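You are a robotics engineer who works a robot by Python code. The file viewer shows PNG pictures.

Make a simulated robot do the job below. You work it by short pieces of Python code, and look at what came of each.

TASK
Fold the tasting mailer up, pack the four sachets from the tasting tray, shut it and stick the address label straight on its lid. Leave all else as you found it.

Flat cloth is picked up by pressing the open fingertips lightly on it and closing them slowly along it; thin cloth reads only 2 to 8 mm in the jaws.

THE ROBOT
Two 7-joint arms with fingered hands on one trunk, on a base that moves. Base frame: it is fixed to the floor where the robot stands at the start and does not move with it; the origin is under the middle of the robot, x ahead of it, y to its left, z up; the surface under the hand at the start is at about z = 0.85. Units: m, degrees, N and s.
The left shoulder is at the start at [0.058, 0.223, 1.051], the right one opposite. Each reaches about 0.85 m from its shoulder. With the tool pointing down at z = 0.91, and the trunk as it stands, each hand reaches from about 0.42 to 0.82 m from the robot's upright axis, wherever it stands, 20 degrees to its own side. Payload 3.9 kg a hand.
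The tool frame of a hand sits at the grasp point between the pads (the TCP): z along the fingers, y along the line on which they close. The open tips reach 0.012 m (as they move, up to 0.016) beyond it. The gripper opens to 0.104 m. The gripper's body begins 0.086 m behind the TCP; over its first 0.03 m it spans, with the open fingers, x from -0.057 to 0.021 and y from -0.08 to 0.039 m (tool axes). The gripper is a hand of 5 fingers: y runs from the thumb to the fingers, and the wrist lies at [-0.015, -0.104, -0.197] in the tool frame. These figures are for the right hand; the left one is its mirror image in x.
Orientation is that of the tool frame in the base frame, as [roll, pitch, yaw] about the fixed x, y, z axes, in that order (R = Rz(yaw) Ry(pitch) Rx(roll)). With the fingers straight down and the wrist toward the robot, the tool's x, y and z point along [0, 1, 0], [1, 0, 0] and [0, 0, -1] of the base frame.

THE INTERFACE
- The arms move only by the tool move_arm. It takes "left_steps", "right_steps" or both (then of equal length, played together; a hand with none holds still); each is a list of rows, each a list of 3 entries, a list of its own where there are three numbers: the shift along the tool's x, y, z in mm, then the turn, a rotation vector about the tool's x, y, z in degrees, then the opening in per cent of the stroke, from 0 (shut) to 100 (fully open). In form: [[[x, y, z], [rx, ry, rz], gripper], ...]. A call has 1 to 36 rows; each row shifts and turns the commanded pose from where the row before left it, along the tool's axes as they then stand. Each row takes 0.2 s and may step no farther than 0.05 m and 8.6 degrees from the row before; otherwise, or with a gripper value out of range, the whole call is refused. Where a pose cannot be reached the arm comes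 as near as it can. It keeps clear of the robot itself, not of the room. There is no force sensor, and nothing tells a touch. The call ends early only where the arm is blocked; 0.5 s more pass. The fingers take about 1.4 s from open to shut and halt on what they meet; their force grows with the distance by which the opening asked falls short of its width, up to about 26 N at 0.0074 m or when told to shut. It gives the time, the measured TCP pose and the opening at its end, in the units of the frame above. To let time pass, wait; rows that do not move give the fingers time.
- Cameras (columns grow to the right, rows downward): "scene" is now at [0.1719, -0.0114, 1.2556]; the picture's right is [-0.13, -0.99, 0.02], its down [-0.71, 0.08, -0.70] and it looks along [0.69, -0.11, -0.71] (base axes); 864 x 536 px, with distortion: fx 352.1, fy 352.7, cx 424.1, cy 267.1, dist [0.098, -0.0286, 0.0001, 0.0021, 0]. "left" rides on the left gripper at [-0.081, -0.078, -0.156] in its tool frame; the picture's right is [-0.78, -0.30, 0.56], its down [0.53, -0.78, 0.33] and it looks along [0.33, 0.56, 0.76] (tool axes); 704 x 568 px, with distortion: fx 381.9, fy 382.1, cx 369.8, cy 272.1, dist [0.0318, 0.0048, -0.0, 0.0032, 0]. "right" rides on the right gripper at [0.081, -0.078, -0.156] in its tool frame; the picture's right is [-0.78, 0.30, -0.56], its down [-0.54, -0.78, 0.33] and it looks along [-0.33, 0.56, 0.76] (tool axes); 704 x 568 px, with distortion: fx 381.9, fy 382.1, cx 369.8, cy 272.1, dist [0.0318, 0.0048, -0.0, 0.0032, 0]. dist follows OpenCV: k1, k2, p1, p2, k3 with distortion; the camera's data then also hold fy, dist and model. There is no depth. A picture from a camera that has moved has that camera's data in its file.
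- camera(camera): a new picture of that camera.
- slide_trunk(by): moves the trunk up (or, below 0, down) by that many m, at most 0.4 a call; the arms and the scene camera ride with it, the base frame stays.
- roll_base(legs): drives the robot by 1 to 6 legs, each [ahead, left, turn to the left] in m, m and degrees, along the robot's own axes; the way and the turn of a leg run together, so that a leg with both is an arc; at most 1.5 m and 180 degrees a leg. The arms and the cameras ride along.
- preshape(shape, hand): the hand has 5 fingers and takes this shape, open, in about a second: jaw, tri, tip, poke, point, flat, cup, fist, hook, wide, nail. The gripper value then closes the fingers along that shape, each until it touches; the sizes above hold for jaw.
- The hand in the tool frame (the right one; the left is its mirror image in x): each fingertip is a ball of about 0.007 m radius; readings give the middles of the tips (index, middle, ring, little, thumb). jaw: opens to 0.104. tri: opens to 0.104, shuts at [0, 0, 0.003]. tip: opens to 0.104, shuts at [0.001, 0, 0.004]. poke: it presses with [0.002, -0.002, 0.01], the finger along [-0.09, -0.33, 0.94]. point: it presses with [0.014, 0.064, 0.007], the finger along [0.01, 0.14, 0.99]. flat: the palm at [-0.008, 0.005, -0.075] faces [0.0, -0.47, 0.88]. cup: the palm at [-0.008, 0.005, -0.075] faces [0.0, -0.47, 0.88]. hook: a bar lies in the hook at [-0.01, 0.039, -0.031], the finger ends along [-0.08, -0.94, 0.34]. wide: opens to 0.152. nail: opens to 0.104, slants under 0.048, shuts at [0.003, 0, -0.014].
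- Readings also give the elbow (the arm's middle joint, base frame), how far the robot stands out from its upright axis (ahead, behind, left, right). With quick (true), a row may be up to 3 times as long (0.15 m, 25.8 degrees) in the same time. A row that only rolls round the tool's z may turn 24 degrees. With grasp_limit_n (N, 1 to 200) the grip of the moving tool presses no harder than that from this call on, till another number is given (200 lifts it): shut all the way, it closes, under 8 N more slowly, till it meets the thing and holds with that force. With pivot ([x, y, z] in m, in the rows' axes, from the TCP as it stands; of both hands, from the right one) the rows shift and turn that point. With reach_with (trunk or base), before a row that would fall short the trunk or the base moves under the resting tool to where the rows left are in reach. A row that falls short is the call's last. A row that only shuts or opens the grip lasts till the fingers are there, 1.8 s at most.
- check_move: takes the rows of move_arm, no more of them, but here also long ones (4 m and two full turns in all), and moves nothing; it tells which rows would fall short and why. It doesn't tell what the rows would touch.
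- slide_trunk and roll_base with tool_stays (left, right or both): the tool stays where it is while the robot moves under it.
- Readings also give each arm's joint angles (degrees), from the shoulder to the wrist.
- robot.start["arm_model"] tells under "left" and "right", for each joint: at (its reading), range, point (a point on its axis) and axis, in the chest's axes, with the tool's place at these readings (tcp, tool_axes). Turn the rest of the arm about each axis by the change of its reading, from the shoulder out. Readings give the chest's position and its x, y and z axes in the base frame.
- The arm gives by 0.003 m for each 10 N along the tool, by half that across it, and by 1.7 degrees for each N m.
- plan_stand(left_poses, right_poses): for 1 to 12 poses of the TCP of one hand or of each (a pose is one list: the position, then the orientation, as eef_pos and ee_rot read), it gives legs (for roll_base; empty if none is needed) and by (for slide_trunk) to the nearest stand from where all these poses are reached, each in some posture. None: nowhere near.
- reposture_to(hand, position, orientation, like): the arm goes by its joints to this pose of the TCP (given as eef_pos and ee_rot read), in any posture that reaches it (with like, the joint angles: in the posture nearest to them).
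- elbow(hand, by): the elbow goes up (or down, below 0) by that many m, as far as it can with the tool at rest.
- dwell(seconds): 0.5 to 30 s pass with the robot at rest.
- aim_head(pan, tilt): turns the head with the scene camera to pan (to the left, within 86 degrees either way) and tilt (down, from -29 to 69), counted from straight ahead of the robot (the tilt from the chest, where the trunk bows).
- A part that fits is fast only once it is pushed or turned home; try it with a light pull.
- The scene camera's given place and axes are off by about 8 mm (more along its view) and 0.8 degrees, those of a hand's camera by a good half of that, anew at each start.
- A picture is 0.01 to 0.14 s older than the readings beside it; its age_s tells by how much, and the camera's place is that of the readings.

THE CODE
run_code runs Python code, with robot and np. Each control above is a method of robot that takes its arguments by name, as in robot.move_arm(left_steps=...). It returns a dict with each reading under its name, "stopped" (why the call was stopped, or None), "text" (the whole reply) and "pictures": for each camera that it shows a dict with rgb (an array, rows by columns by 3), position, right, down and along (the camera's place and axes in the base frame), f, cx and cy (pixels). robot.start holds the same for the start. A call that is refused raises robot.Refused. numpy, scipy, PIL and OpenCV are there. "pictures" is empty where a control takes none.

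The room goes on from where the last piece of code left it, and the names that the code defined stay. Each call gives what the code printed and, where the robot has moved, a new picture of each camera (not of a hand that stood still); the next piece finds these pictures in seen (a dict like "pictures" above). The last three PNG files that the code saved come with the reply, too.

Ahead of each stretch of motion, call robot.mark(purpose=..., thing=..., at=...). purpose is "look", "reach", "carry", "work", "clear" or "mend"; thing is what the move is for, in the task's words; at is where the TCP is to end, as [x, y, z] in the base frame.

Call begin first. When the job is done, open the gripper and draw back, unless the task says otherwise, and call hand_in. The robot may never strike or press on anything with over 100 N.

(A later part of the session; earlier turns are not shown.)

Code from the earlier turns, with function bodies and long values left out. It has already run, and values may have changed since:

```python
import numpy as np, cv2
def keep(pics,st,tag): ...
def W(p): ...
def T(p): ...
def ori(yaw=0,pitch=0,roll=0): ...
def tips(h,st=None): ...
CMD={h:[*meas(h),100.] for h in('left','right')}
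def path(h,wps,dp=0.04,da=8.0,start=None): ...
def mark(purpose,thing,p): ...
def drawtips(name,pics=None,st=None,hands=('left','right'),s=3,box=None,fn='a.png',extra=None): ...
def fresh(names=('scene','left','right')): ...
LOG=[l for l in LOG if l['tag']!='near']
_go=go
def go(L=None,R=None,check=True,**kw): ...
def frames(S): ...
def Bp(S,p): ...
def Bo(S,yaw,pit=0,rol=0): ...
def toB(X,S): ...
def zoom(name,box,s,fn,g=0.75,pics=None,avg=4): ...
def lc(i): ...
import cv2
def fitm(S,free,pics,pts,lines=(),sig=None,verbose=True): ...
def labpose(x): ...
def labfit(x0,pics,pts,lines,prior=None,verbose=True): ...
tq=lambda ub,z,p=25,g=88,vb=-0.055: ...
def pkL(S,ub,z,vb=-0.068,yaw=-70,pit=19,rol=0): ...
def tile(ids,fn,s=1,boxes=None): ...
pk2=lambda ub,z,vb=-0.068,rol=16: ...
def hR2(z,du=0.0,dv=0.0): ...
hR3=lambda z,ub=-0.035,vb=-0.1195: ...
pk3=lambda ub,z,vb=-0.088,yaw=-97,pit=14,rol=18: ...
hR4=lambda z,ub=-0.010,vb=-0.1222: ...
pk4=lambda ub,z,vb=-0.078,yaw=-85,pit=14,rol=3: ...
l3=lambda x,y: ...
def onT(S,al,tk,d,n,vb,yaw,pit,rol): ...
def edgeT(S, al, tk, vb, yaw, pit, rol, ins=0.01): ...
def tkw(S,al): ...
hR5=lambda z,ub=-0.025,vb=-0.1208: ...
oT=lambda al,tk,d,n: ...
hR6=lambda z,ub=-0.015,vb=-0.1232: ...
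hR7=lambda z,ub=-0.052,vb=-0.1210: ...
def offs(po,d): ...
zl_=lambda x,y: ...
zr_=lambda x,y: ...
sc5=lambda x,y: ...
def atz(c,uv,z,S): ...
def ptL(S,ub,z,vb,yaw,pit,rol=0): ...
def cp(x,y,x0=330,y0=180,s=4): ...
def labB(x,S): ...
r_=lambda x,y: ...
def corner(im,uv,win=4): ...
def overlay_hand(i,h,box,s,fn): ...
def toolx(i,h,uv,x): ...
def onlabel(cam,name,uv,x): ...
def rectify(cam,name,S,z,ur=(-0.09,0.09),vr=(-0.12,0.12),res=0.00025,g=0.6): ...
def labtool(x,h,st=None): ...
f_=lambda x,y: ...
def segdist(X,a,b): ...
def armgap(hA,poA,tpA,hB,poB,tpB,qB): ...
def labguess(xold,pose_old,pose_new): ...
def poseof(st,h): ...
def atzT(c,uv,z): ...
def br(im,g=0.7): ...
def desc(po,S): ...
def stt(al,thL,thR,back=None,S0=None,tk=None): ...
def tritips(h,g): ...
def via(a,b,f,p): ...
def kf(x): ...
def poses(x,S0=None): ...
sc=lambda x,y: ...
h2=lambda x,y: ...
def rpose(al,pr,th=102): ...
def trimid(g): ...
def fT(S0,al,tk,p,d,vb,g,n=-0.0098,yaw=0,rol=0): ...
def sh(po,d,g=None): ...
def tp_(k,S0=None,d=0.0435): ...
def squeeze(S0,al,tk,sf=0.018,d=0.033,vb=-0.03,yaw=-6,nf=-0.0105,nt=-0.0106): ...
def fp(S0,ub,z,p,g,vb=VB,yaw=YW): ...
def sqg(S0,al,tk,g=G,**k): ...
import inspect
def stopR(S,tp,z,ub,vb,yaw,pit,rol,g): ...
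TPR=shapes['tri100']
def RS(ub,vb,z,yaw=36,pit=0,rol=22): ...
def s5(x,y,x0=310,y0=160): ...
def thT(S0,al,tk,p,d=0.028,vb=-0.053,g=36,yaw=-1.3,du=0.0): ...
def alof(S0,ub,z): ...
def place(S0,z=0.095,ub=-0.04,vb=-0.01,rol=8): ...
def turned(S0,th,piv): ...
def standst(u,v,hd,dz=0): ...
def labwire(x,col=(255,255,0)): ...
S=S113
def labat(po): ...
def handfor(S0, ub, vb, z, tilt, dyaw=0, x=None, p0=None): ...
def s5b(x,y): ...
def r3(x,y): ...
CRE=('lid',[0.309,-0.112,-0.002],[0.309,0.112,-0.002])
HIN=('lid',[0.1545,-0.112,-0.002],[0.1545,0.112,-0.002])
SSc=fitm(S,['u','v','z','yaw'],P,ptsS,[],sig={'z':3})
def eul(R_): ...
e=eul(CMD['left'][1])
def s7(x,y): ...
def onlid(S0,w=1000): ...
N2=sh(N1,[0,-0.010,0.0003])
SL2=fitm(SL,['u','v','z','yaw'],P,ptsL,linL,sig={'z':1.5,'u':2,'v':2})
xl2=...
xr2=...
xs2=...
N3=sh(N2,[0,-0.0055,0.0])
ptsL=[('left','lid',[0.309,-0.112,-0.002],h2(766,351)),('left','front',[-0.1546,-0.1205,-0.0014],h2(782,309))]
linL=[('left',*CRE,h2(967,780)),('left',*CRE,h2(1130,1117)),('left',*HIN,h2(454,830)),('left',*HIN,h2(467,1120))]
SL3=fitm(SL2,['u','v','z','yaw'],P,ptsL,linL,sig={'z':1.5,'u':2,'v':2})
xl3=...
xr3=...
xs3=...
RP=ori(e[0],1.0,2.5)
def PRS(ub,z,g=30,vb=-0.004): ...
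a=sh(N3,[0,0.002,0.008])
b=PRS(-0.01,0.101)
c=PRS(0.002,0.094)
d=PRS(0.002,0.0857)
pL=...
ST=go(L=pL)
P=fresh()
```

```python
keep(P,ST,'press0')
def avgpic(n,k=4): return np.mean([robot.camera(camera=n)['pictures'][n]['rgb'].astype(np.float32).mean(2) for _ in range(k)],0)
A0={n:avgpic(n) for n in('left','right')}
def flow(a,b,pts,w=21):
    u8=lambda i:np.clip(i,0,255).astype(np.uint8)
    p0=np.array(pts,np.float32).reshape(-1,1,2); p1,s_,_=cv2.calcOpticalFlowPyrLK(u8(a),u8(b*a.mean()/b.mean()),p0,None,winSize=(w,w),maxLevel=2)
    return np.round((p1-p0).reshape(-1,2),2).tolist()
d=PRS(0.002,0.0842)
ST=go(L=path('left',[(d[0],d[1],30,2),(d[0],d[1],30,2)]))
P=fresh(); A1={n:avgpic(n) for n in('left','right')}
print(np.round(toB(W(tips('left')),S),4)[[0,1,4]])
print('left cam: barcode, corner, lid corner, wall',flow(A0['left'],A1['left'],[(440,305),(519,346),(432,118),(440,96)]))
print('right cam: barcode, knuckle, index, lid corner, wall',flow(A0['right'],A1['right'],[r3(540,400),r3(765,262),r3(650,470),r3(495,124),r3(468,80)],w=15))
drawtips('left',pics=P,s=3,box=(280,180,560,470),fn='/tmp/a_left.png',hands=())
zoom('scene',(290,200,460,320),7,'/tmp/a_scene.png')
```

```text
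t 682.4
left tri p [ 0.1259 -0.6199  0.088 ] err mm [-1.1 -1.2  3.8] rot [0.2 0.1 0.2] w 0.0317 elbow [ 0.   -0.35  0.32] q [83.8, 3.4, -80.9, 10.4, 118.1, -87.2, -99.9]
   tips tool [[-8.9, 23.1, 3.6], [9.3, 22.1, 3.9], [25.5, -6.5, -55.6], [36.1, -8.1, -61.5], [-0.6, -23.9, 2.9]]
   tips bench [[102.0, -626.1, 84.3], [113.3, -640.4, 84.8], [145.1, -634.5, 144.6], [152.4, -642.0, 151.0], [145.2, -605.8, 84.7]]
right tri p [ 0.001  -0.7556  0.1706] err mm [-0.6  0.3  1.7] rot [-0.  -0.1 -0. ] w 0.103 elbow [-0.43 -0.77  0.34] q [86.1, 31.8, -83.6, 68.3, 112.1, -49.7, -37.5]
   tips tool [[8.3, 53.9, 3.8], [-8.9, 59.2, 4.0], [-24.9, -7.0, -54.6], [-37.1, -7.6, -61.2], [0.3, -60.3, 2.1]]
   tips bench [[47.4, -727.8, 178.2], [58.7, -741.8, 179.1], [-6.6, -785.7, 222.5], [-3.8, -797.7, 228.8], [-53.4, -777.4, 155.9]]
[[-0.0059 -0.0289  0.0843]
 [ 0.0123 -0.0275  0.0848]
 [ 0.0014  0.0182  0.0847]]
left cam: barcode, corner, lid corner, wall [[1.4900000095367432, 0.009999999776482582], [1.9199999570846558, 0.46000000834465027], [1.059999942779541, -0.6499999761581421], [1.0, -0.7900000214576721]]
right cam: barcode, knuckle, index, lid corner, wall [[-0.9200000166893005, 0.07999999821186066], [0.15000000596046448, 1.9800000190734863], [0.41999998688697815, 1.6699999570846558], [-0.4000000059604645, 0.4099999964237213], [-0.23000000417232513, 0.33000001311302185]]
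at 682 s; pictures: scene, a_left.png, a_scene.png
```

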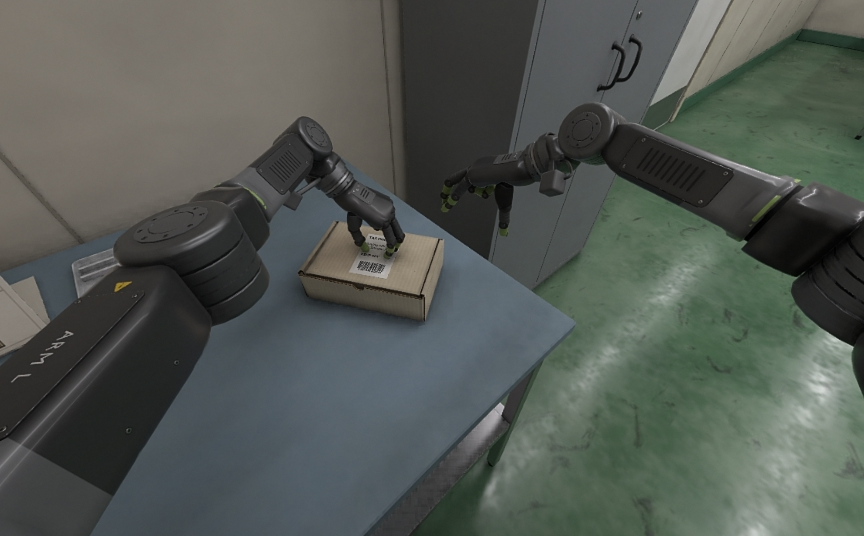

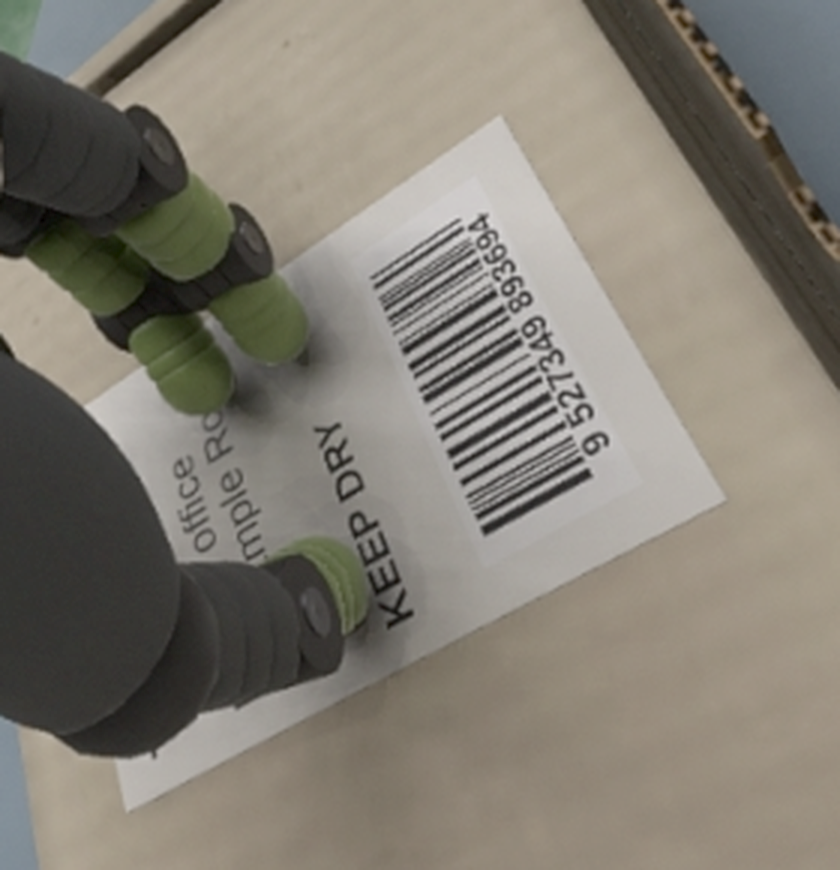

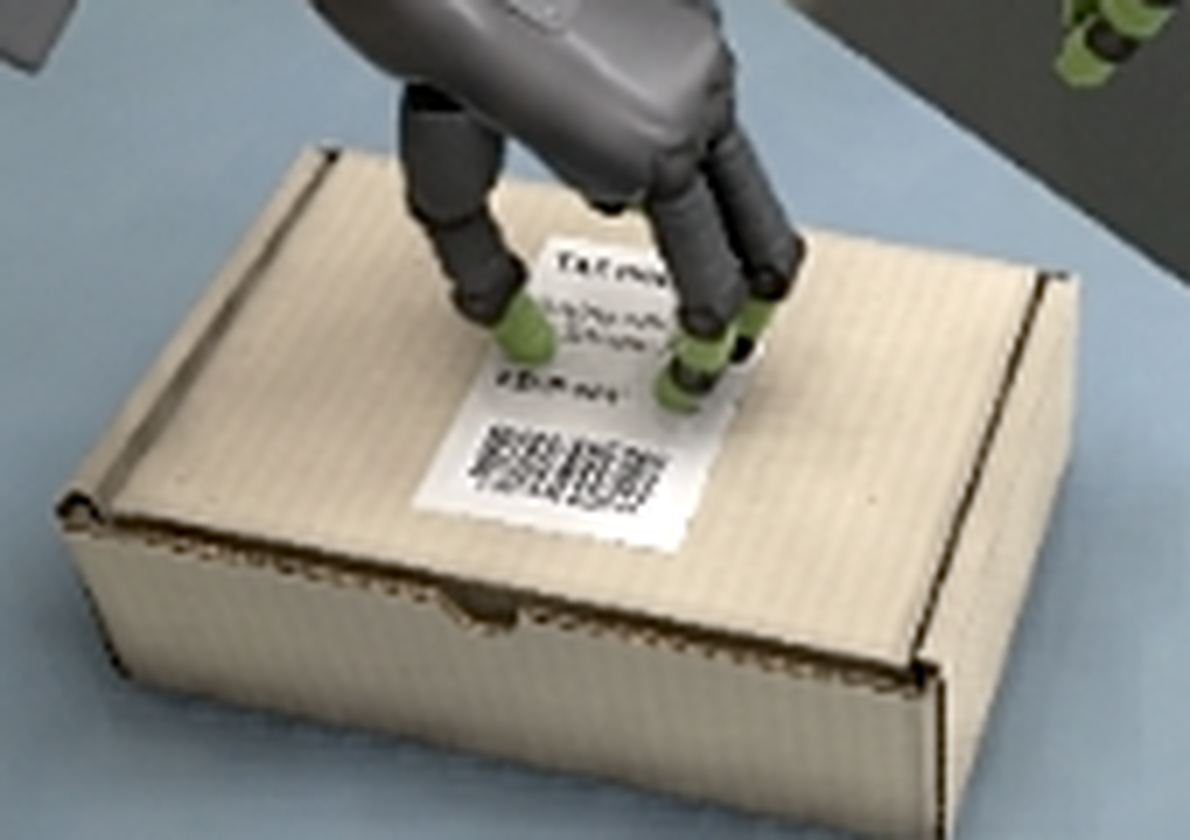

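```python
A0=A1
d=PRS(0.002,0.0827)
ST=go(L=path('left',[(d[0],d[1],30,2),(d[0],d[1],30,2)]))
P=fresh(); A1={n:avgpic(n) for n in('left','right')}
print(np.round(toB(W(tips('left')),S),4)[[0,1,4]])
print('left cam: barcode, corner, lid corner, wall',flow(A0['left'],A1['left'],[(440,305),(519,346),(432,118),(440,96)]))
print('right cam: label corner, knuckle, index, lid corner, wall',flow(A0['right'],A1['right'],[r3(495,290),r3(765,262),r3(650,470),r3(495,124),r3(468,80)],w=15))
drawtips('left',pics=P,s=3,box=(280,180,560,470),fn='/tmp/a_left.png',hands=())
zoom('scene',(290,200,460,320),7,'/tmp/a_scene.png')
```

```text
t 683.3
left tri p [ 0.1247 -0.62    0.0888] err mm [-2.4 -1.2  6.1] rot [ 0.4  0.1 -0. ] w 0.029 elbow [-0.   -0.35  0.32] q [83.7, 2.6, -80.2, 8.9, 117.2, -87.4, -100.5]
   tips tool [[-8.9, 23.1, 3.6], [9.3, 22.1, 3.9], [25.5, -6.5, -55.6], [36.1, -8.1, -61.5], [0.5, -24.7, 4.1]]
   tips bench [[100.7, -626.2, 85.0], [112.1, -640.5, 85.6], [143.7, -634.6, 145.4], [151.0, -642.1, 151.8], [145.2, -606.3, 84.5]]
right tri p [ 5.000e-04 -7.554e-01  1.702e-01] err mm [-1.   0.6  1.3] rot [-0.  -0.1 -0. ] w 0.103 elbow [-0.43 -0.77  0.34] q [85.8, 31.7, -83.6, 68.1, 112.2, -49.6, -37.8]
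   tips tool [[8.3, 53.9, 3.8], [-8.9, 59.2, 4.0], [-24.9, -7.0, -54.6], [-37.1, -7.6, -61.2], [0.3, -60.3, 2.1]]
   tips bench [[47.0, -727.5, 177.8], [58.3, -741.5, 178.7], [-7.0, -785.4, 222.1], [-4.2, -797.5, 228.4], [-53.8, -777.1, 155.5]]
[[-0.0065 -0.03    0.085 ]
 [ 0.0117 -0.0286  0.0856]
 [ 0.0017  0.018   0.0845]]
left cam: barcode, corner, lid corner, wall [[1.350000023841858, 0.5699999928474426], [-0.5400000214576721, 2.009999990463257], [-0.5400000214576721, 1.190000057220459], [-0.5099999904632568, 1.2599999904632568]]
right cam: label corner, knuckle, index, lid corner, wall [[0.8500000238418579, -0.11999999731779099], [0.47999998927116394, -0.5199999809265137], [0.6299999952316284, -0.3499999940395355], [1.0499999523162842, -0.029999999329447746], [0.949999988079071, -0.05999999865889549]]
at 683 s; pictures: scene, a_left.png, a_scene.png
```

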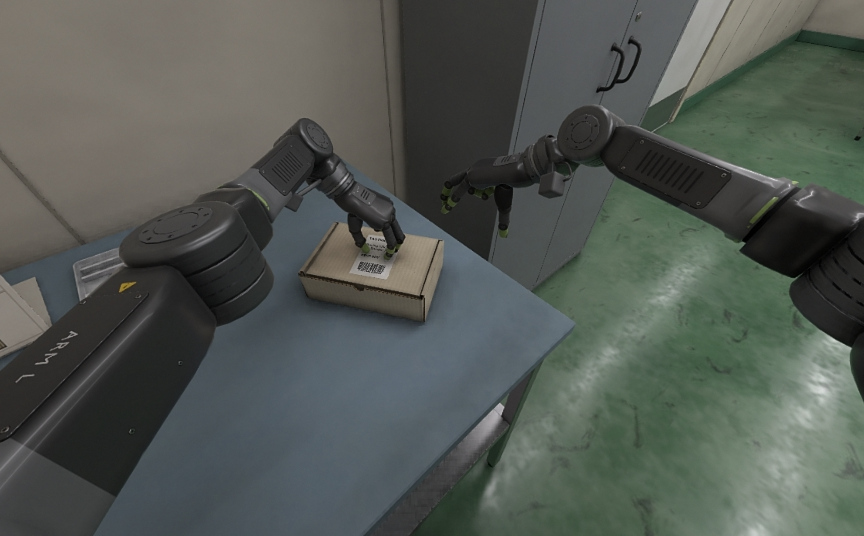

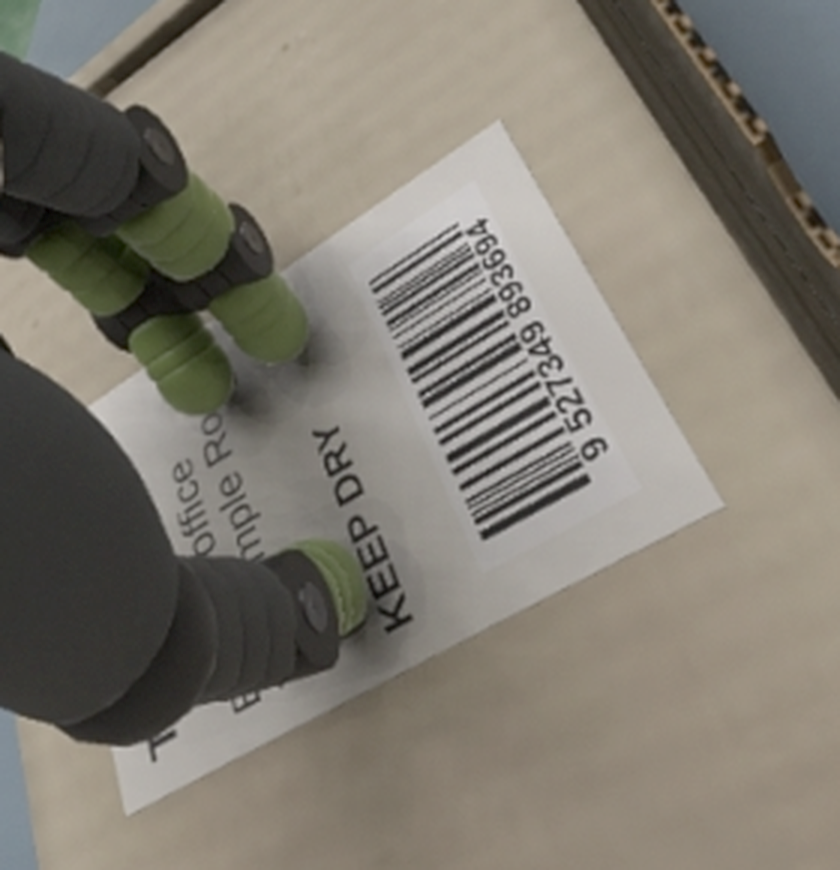

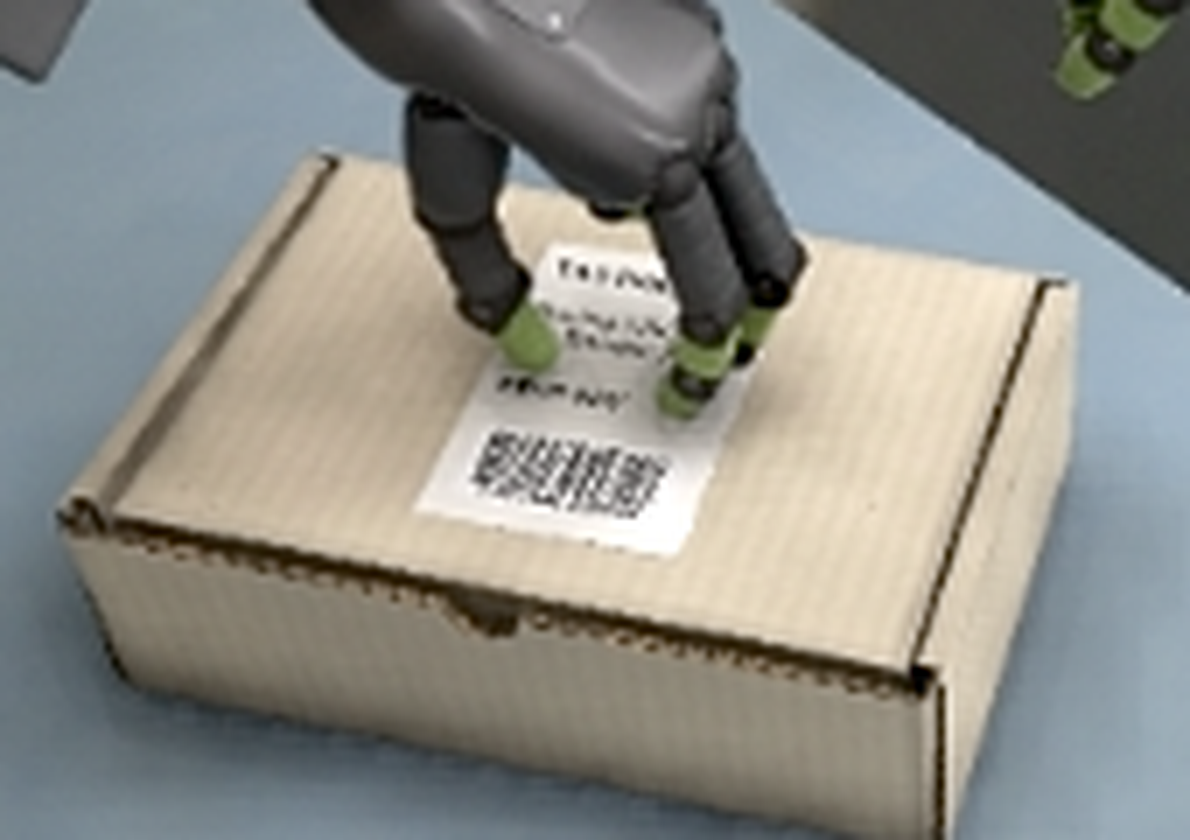

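```python
keep(P,ST,'press2')
def PE(ub,z,pit=4.1,g=70,vb=-0.004): return [Bp(S,[ub,vb,0])*[1,1,0]+[0,0,z],Bo(S,0,pit,0),g]
a=[d[0]+[0,0,0.014],d[1],30]; b=[PE(0.002,0.102)[0],ori(-125,2,2),42]; c=PE(0.002,0.098); dd=PE(0.002,0.0845)
pL=path('left',[(a[0],a[1],30,2),(b[0],b[1],42,2),(c[0],c[1],70,3),(PE(0.002,0.089)[0],c[1],70,1),(dd[0],dd[1],70,2),(dd[0],dd[1],70,2)],da=8.3)
ag=[armgap('left',a_,tritips('left',a_[2]),'right',CMD['right'],TPR,ST['right_joint angles']) for a_ in pL]; print(len(pL),min(x[0] for x in ag),min(x[1] for x in ag))
assert min(x[0][0] for x in ag)>30
mark('work','address label (press both ends)',dd[0])
ST=go(L=pL)
P=fresh()
print(np.round(toB(W(tips('left')),S),4)[[0,1,4]])
drawtips('left',pics=P,s=2,fn='/tmp/a_left.png',hands=(),extra=labwire(xl3))
zoom('right',(50,30,400,380),3,'/tmp/a_right.png')
```

```text
19 (79, np.str_('middle1'), np.str_('index3')) (205, np.str_('camera'))
t 687.2
left tri p [ 0.1255 -0.6194  0.0881] err mm [-1.6 -0.6  3.6] rot [ 0.2 -0.3  0.1] w 0.0715 elbow [ 0.07 -0.21  0.31] q [82.4, 31.0, -91.0, 83.3, 53.2, -53.2, 49.9]
   tips tool [[-9.2, 43.2, 4.2], [9.6, 43.1, 4.3], [25.5, -6.5, -55.6], [36.1, -8.1, -61.5], [0.2, -44.0, 2.6]]
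   tips bench [[141.9, -660.6, 86.9], [157.5, -650.0, 86.7], [141.2, -596.5, 143.0], [149.0, -588.9, 148.7], [101.4, -582.9, 82.5]]
right tri p [ 0.0011 -0.7556  0.1703] err mm [-0.5  0.4  1.4] rot [-0.  -0.1 -0. ] w 0.103 elbow [-0.43 -0.77  0.34] q [85.9, 31.8, -83.6, 68.3, 112.1, -49.6, -37.7]
   tips tool [[8.3, 53.9, 3.8], [-8.9, 59.2, 4.0], [-24.9, -7.0, -54.6], [-37.1, -7.6, -61.2], [0.3, -60.3, 2.1]]
   tips bench [[47.5, -727.8, 177.9], [58.8, -741.7, 178.8], [-6.5, -785.6, 222.2], [-3.7, -797.7, 228.5], [-53.3, -777.3, 155.6]]
[[ 0.045  -0.0149  0.0869]
 [ 0.0449  0.0039  0.0867]
 [-0.0421 -0.0054  0.0825]]
at 687 s; pictures: scene, left, a_left.png, a_right.png
```

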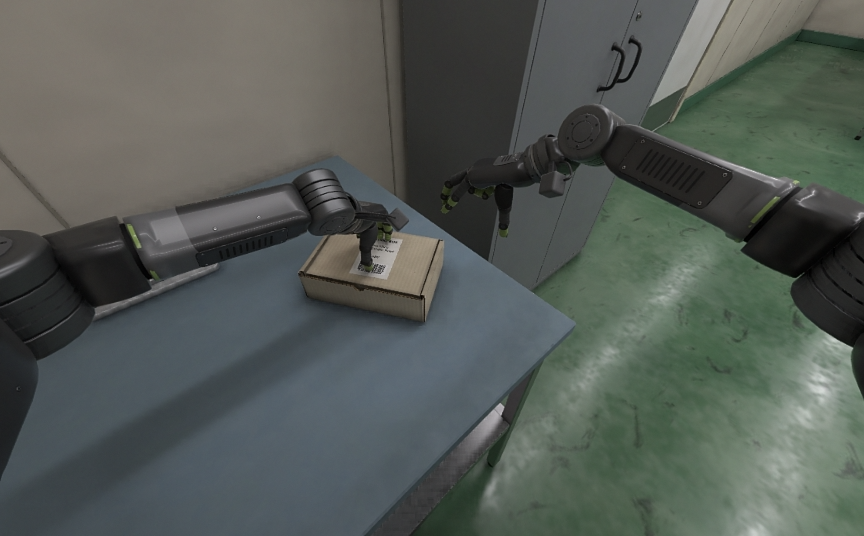

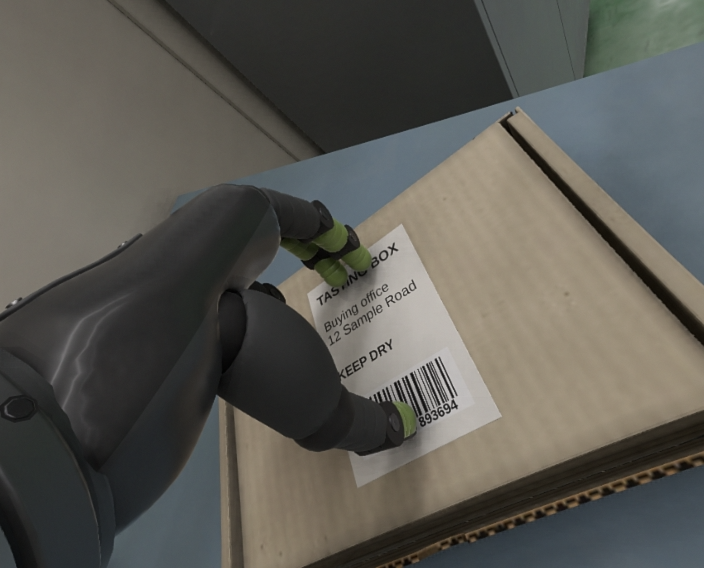

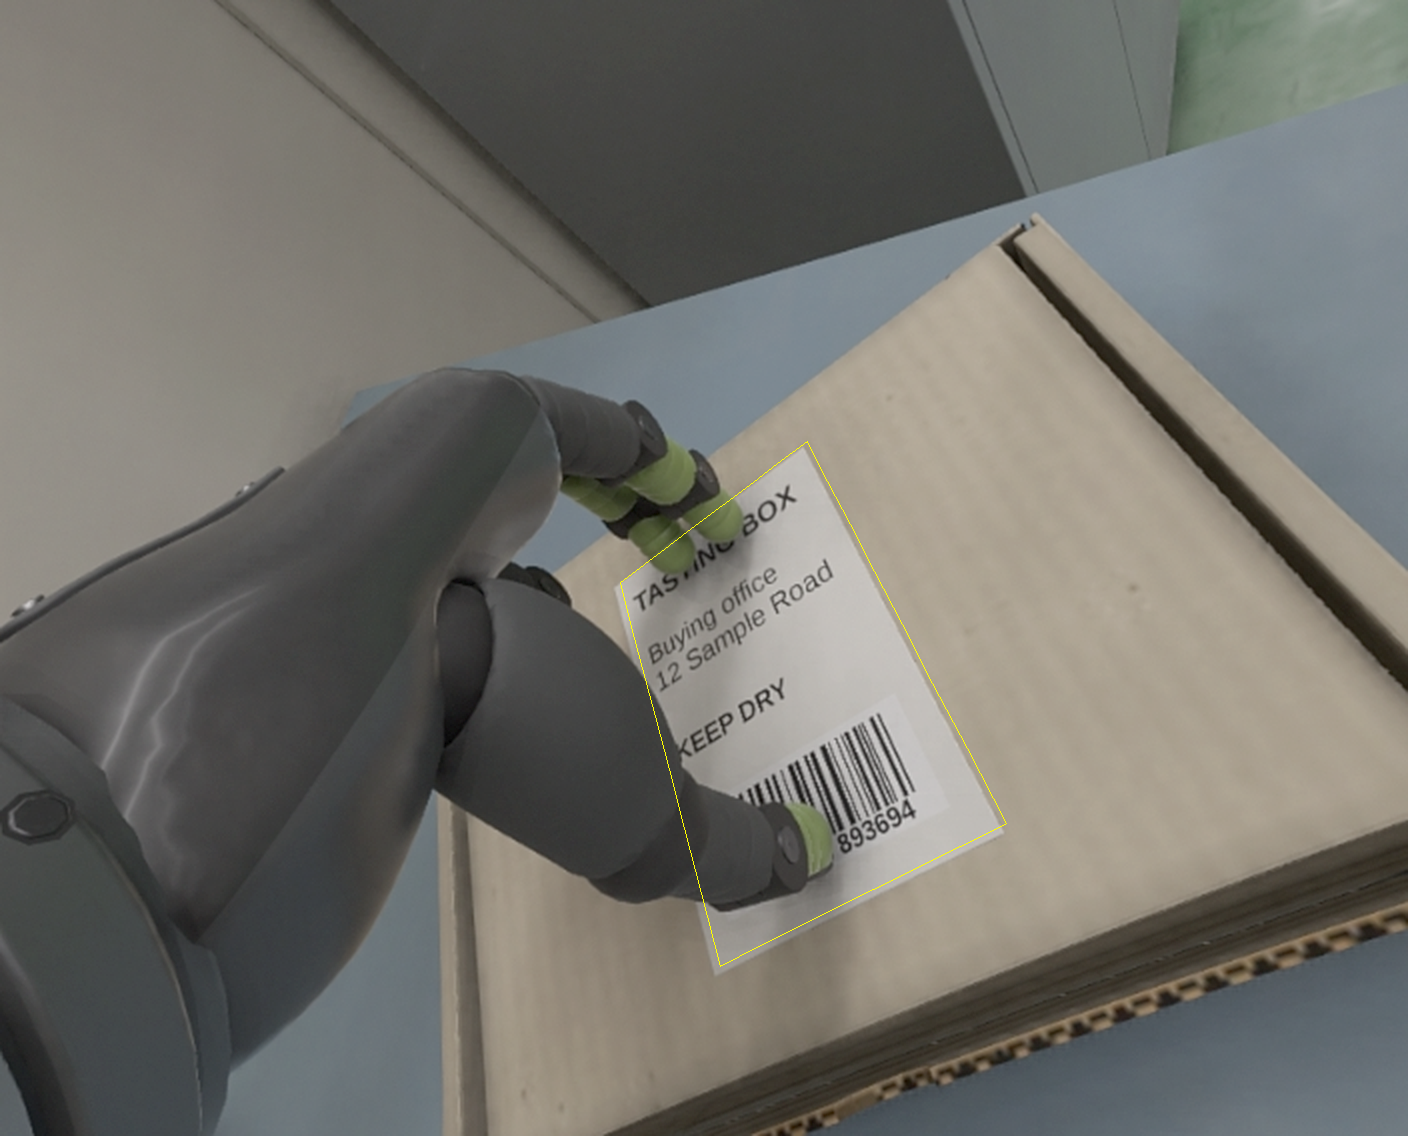

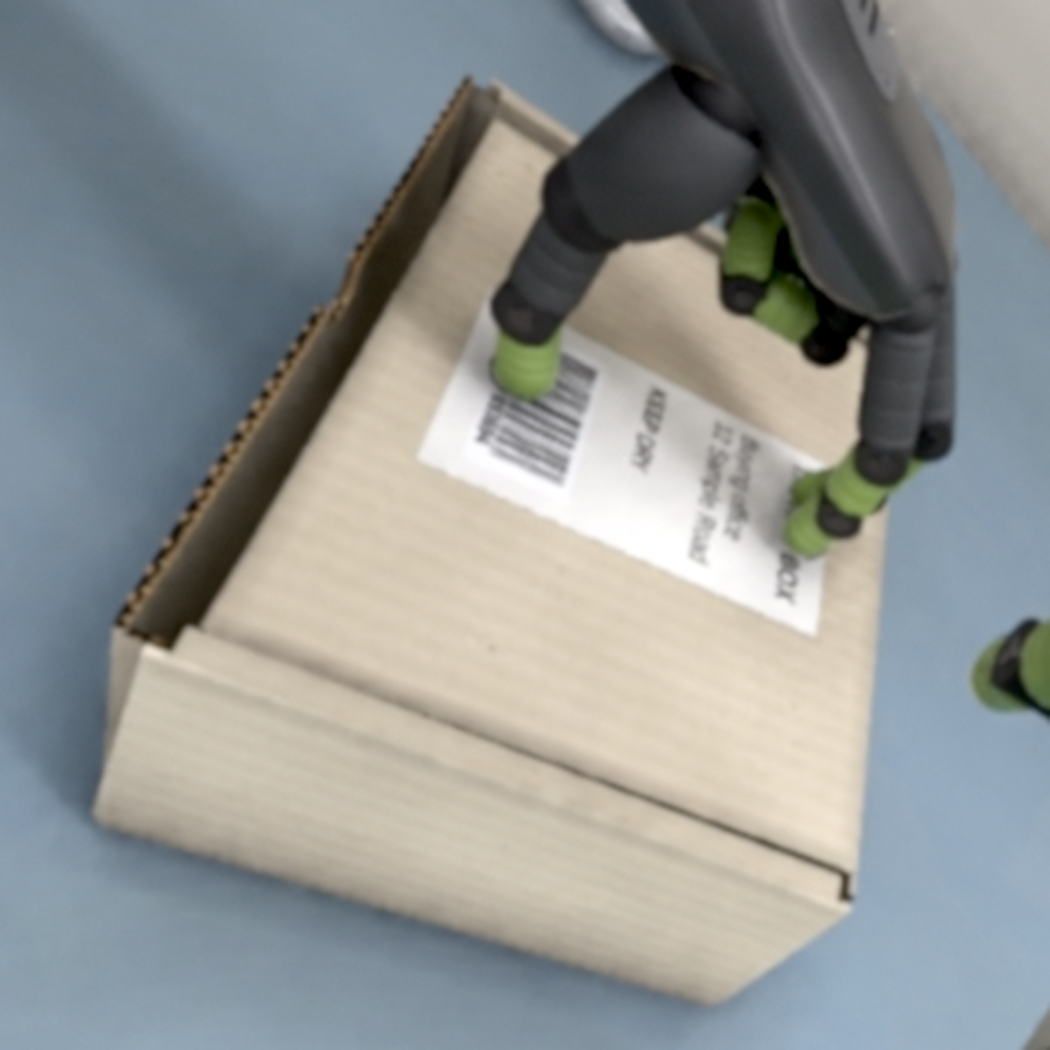

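```python
keep(P,ST,'press3'); A0={n:avgpic(n) for n in('right',)}
f1=PE(0.002,0.0832,5.3); f2=PE(-0.006,0.092,6.0); f3=PE(-0.0195,0.090,7.0); f4=PE(-0.0195,0.0862,7.0)
for f in (f1,f4): print(np.round(toB(W(f[0]+tritips('left',70)@f[1].T),S),4)[[0,1,4]].tolist())
pL=path('left',[(f1[0],f1[1],70,1),(f1[0],f1[1],70,2),(f2[0],f2[1],70,1),(f3[0],f3[1],70,1),(f4[0],f4[1],70,2)])
ST=go(L=pL)
P=fresh()
print(np.round(toB(W(tips('left')),S),4)[[0,1,4]])
drawtips('left',pics=P,s=3,box=(280,200,560,560),fn='/tmp/a_left.png',hands=())
zoom('right',(50,30,400,380),3,'/tmp/a_right.png')
```

```text
[[0.0455, -0.0125, 0.0839], [0.0456, 0.005, 0.0832], [-0.042, -0.004, 0.0768]]
[[0.024, -0.0125, 0.0882], [0.0241, 0.005, 0.0875], [-0.0633, -0.004, 0.0785]]
t 689.1
left tri p [ 0.1128 -0.6021  0.0912] err mm [-2.3 -1.2  5. ] rot [ 0.2 -0.2  0.5] w 0.0742 elbow [ 0.08 -0.19  0.32] q [81.6, 35.0, -91.8, 91.3, 46.6, -53.3, 56.3]
   tips tool [[-9.2, 43.2, 4.2], [9.6, 43.1, 4.3], [25.5, -6.5, -55.6], [36.1, -8.1, -61.5], [-0.3, -44.5, 2.4]]
   tips bench [[128.9, -643.5, 92.2], [144.6, -633.1, 92.0], [127.0, -577.2, 145.6], [134.6, -569.4, 151.2], [88.4, -565.6, 83.5]]
right tri p [ 0.001  -0.7553  0.1703] err mm [-0.5  0.7  1.4] rot [-0.  -0.1 -0. ] w 0.103 elbow [-0.43 -0.77  0.33] q [85.7, 31.7, -83.6, 68.1, 112.2, -49.5, -37.9]
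   tips tool [[8.3, 53.9, 3.8], [-8.9, 59.2, 4.0], [-24.9, -7.0, -54.6], [-37.1, -7.6, -61.2], [0.3, -60.3, 2.1]]
   tips bench [[47.5, -727.5, 177.9], [58.8, -741.4, 178.8], [-6.5, -785.3, 222.2], [-3.7, -797.4, 228.5], [-53.3, -777.0, 155.6]]
[[ 0.0235 -0.0162  0.0922]
 [ 0.0236  0.0026  0.092 ]
 [-0.0637 -0.0065  0.0835]]
at 689 s; pictures: scene, left, a_left.png, a_right.png
```

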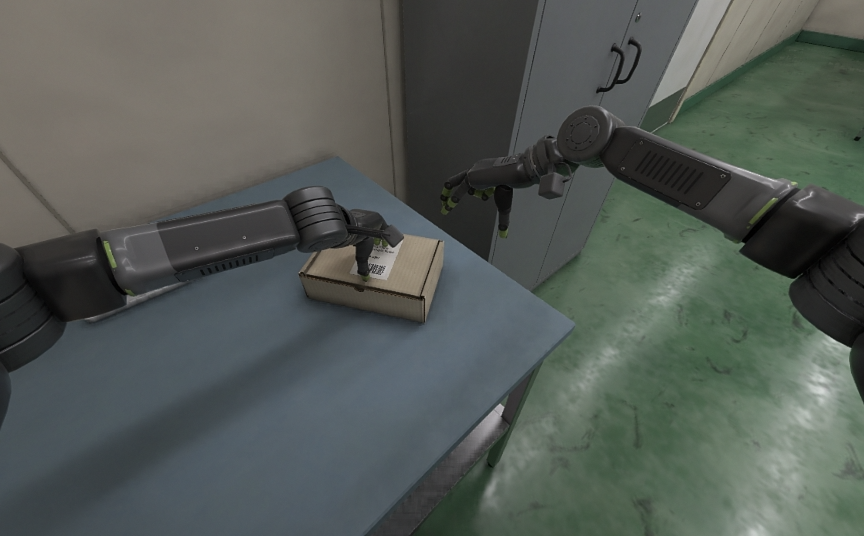

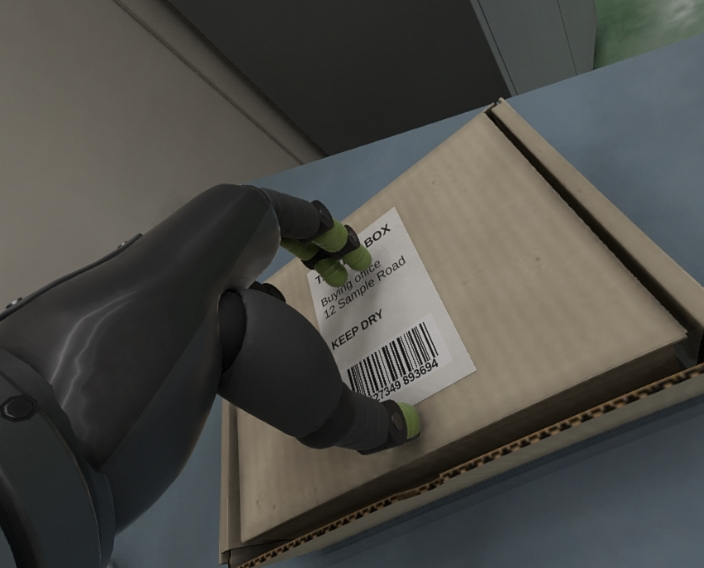

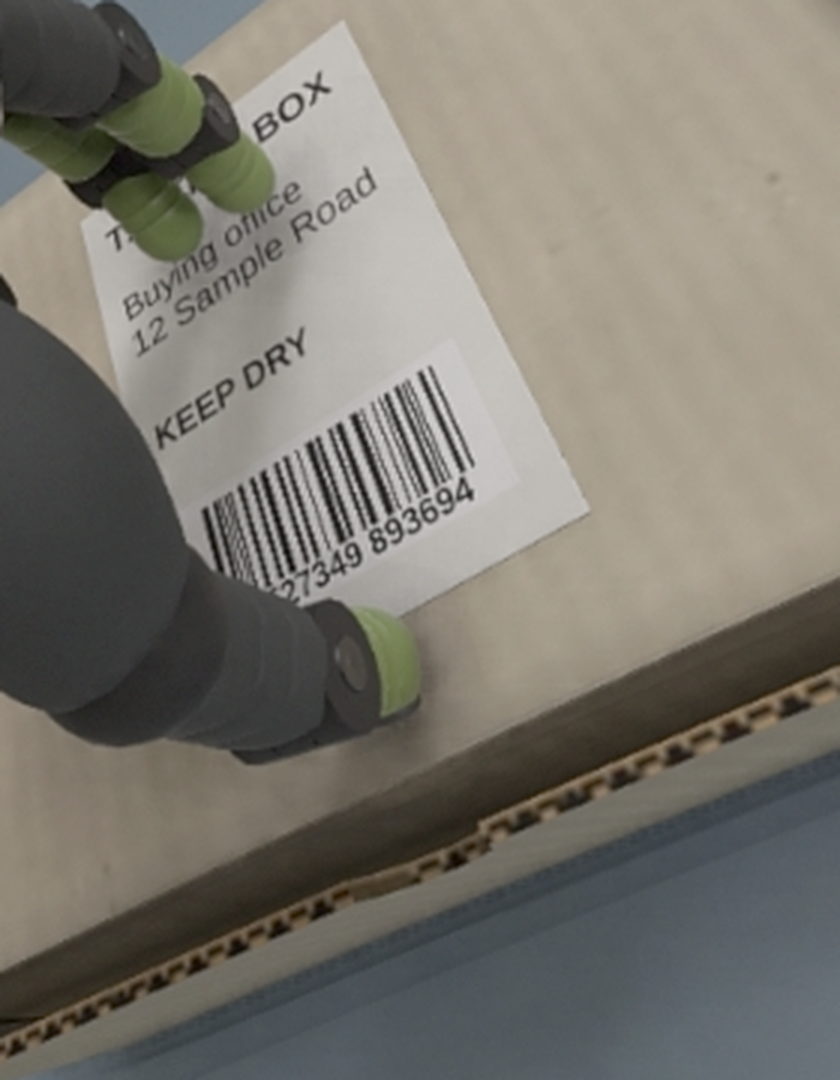

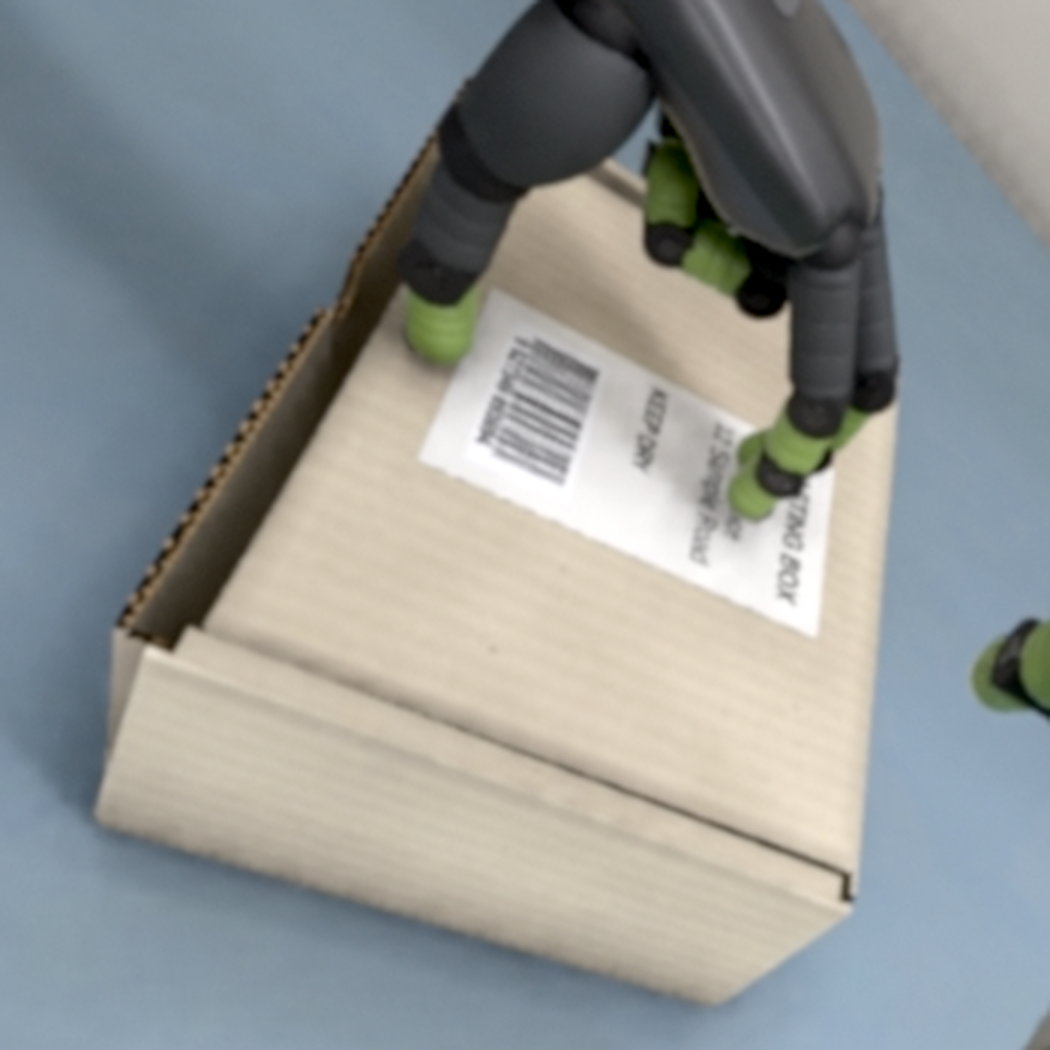

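```python
keep(P,ST,'test0')
def l3(x,y): return cp(x,y,280,200,3)
def l3b(x,y): return cp(x,y,280,180,3)
def refine(c,uv,w=4):
    g=cv2.cvtColor(c['rgb'],cv2.COLOR_RGB2GRAY); p=np.array([uv],np.float32).reshape(-1,1,2)
    return cv2.cornerSubPix(g,p,(w,w),(-1,-1),(3,30,0.01)).ravel()
print(type(LOG), LOG[-1].keys() if isinstance(LOG,list) and hasattr(LOG[-1],'keys') else (list(LOG)[-5:] if isinstance(LOG,dict) else [type(x) for x in LOG[-1]]))
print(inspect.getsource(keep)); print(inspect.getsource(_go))
```

```text
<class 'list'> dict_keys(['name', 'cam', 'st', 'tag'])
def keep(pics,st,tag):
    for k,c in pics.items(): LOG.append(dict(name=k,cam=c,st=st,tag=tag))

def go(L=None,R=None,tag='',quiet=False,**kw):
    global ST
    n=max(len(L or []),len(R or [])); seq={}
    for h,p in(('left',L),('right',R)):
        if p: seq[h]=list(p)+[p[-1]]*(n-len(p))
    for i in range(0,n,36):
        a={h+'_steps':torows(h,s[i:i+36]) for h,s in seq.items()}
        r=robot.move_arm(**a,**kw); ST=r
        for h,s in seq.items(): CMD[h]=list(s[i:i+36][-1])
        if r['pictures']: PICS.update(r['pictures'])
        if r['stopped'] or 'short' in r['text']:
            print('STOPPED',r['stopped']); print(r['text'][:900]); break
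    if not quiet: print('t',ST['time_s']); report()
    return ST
at 689 s; pictures: none, as the robot has not moved
```

```python
def getlog(tag,name='left'): return [l for l in LOG if l['tag']==tag and l['name']==name][-1]
def heights(tag,corners,lines=()):
    l=getlog(tag); c=l['cam']; pts=[('left',k,refine(c,uv)) for k,uv in corners.items()]
    Rl0=labpose(xl3)[1]; n0=frames(S)['lid'][0][:,2]
    x=labfit(xl3,{'left':c},pts,[('left',a,b,uv) for a,b,uv in lines],prior=lambda t,R_:[(R_[:,0]@n0)*150,(R_[:,1]@n0)*150],verbose=False)
    t,R_=labpose(x); tp_=tips('left',l['st'])[[0,1,4]]
    print(tag,'tips over label mm',np.round((tp_-t)@R_[:,2]*1000,1),'label z',round(x[2],4),'heading',round(x[3],2),'tilt',np.round(x[4:],1),'TCP z',round(T(np.array(l['st']['left_eef_pos']))[2],4))
heights('laid',{'FR':h2(786,542),'FL':h2(873,822),'BL':h2(512,956)})
heights('nudge1',{'FR':h2(786,558),'FL':h2(882,839),'BL':h2(514,989)})
heights('nudge2',{'FR':h2(774,558),'FL':h2(879,827),'BL':h2(518,1005)})
heights('press0',{'FR':h2(891,437),'FL':h2(1039,692),'BL':h2(644,899)})
heights('press2',{'FR':l3b(499,120),'FL':l3b(724,505),'BL':l3b(126,815)})
heights('press3',{'FR':h2(1003,833),'FL':h2(716,975),'BR':h2(804,448),'BL':h2(614,589)})
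heights('test0',{'FR':l3(590,511),'BR':l3(343,20),'BL':l3(80,224)})
print(ST['text'][:700]); print(ST['chest position'],ST['chest axes'],getlog('laid')['st']['chest position'],getlog('laid')['st']['chest axes'])
```

```text
laid tips over label mm [ 9.9  9.4 10.4] label z 0.074 heading -60.05 tilt [-2.2 -0. ] TCP z 0.0864
nudge1 tips over label mm [12.3 11.8  9.3] label z 0.0729 heading -58.01 tilt [-2.2 -0.1] TCP z 0.0857
nudge2 tips over label mm [12.5 11.9 10.1] label z 0.0735 heading -54.5 tilt [-2.2 -0.3] TCP z 0.0863
press0 tips over label mm [12.7 12.5 12.6] label z 0.0732 heading -54.64 tilt [-2.3 -0.2] TCP z 0.0893
press2 tips over label mm [10.3 10.1  9.5] label z 0.075 heading -54.6 tilt [-2.3 -0.2] TCP z 0.0888
press3 tips over label mm [10.6 10.4  9.7] label z 0.0744 heading -54.87 tilt [-2.3  0. ] TCP z 0.0881
test0 tips over label mm [16.6 16.5 11.7] label z 0.0745 heading -54.7 tilt [-2.4 -0.1] TCP z 0.0912
time_s: 689.1
left_eef_pos: [0.4387, -0.6044, 0.9412]
left_ee_rot: [173.2, 0.1, 12.6]
left_gripper_width: 0.0742
left_shape: tri
left_fingertips: [[-0.0092, 0.0432, 0.0042], [0.0096, 0.0431, 0.0043], [0.0255, -0.0065, -0.0556], [0.0361, -0.0081, -0.0615], [-0.0003, -0.0445, 0.0024]]
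left_joint angles: [81.6, 35.0, -91.8, 91.3, 46.6, -53.3, 56.3]
left_elbow: [0.5577, -0.2041, 1.1655]
right_eef_pos: [0.28, -0.7081, 1.0203]
right_ee_rot: [167.9, -0.1, 91.4]
right_gripper_width: 0.103
right_shape: tri
right_fingertips: [[0.0083, 0.0539, 0.0038], [-0.0089, 0.0592, 0.004], [-0.0249, -0.007, -0.0546], [-0.0371, -0.0076, -0.0612], [0.0003, -0.0603, 0.0021]]
right_joint angles: [85.7, 31.7, -83.6, 68
[0.0579, -0.1077, 1.2109] [[0.4624, -0.8865, -0.019], [0.8867, 0.4624, 0.0002], [0.0086, -0.0169, 0.9998]] [0.0598, -0.108, 1.2098] [[0.4625, -0.8864, -0.02], [0.8866, 0.4626, -0.0001], [0.0093, -0.0177, 0.9998]]
at 689 s; pictures: none, as the robot has not moved
```

```python
mark('work','address label (try whether it holds)',PE(-0.0105,0.0842,7.0)[0])
g1=PE(-0.0195,0.0838,7.0); g2=PE(-0.0105,0.0841,7.0)
ST=go(L=path('left',[(g1[0],g1[1],70,2),(g2[0],g2[1],70,4)]))
P=fresh(); keep(P,ST,'test1'); A1={n:avgpic(n) for n in('right',)}
print(np.round(toB(W(tips('left')),S),4)[[0,1,4]])
print('right cam: label FR, BR | wall corners',flow(A0['right'],A1['right'],[r3(418,458),r3(815,634),r3(846,880),r3(120,628),r3(188,630)],w=11))
drawtips('left',pics=P,s=3,box=(280,200,560,560),fn='/tmp/a_left.png',hands=())
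zoom('right',(50,30,400,380),3,'/tmp/a_right.png')
```

```text
t 690.8
left tri p [ 0.1163 -0.6069  0.0915] err mm [-3.8  1.5  7.4] rot [ 0.5 -0.1  0.3] w 0.0743 elbow [ 0.08 -0.19  0.31] q [81.7, 33.8, -91.6, 89.1, 47.7, -52.9, 54.9]
   tips tool [[-9.2, 43.2, 4.2], [9.6, 43.1, 4.3], [25.5, -6.5, -55.6], [36.1, -8.1, -61.5], [0.4, -46.8, 3.1]]
   tips bench [[132.6, -648.2, 92.2], [148.2, -637.7, 92.1], [130.6, -582.1, 146.0], [138.2, -574.4, 151.6], [91.1, -568.2, 83.1]]
right tri p [ 0.0011 -0.7552  0.1703] err mm [-0.4  0.8  1.4] rot [-0.  -0.1 -0. ] w 0.103 elbow [-0.43 -0.77  0.33] q [85.7, 31.7, -83.6, 67.9, 112.2, -49.6, -37.9]
   tips tool [[8.3, 53.9, 3.8], [-8.9, 59.2, 4.0], [-24.9, -7.0, -54.6], [-37.1, -7.6, -61.2], [0.3, -60.3, 2.1]]
   tips bench [[47.5, -727.3, 177.9], [58.9, -741.3, 178.8], [-6.4, -785.2, 222.2], [-3.7, -797.3, 228.5], [-53.2, -776.9, 155.6]]
[[ 0.0295 -0.0158  0.0922]
 [ 0.0295  0.003   0.0921]
 [-0.06   -0.0057  0.0831]]
right cam: label FR, BR | wall corners [[1.7899999618530273, 0.7300000190734863], [1.440000057220459, 1.149999976158142], [1.059999942779541, 0.6800000071525574], [1.7400000095367432, 0.8299999833106995], [1.9900000095367432, 0.699999988079071]]
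at 691 s; pictures: scene, left, a_left.png, a_right.png
```

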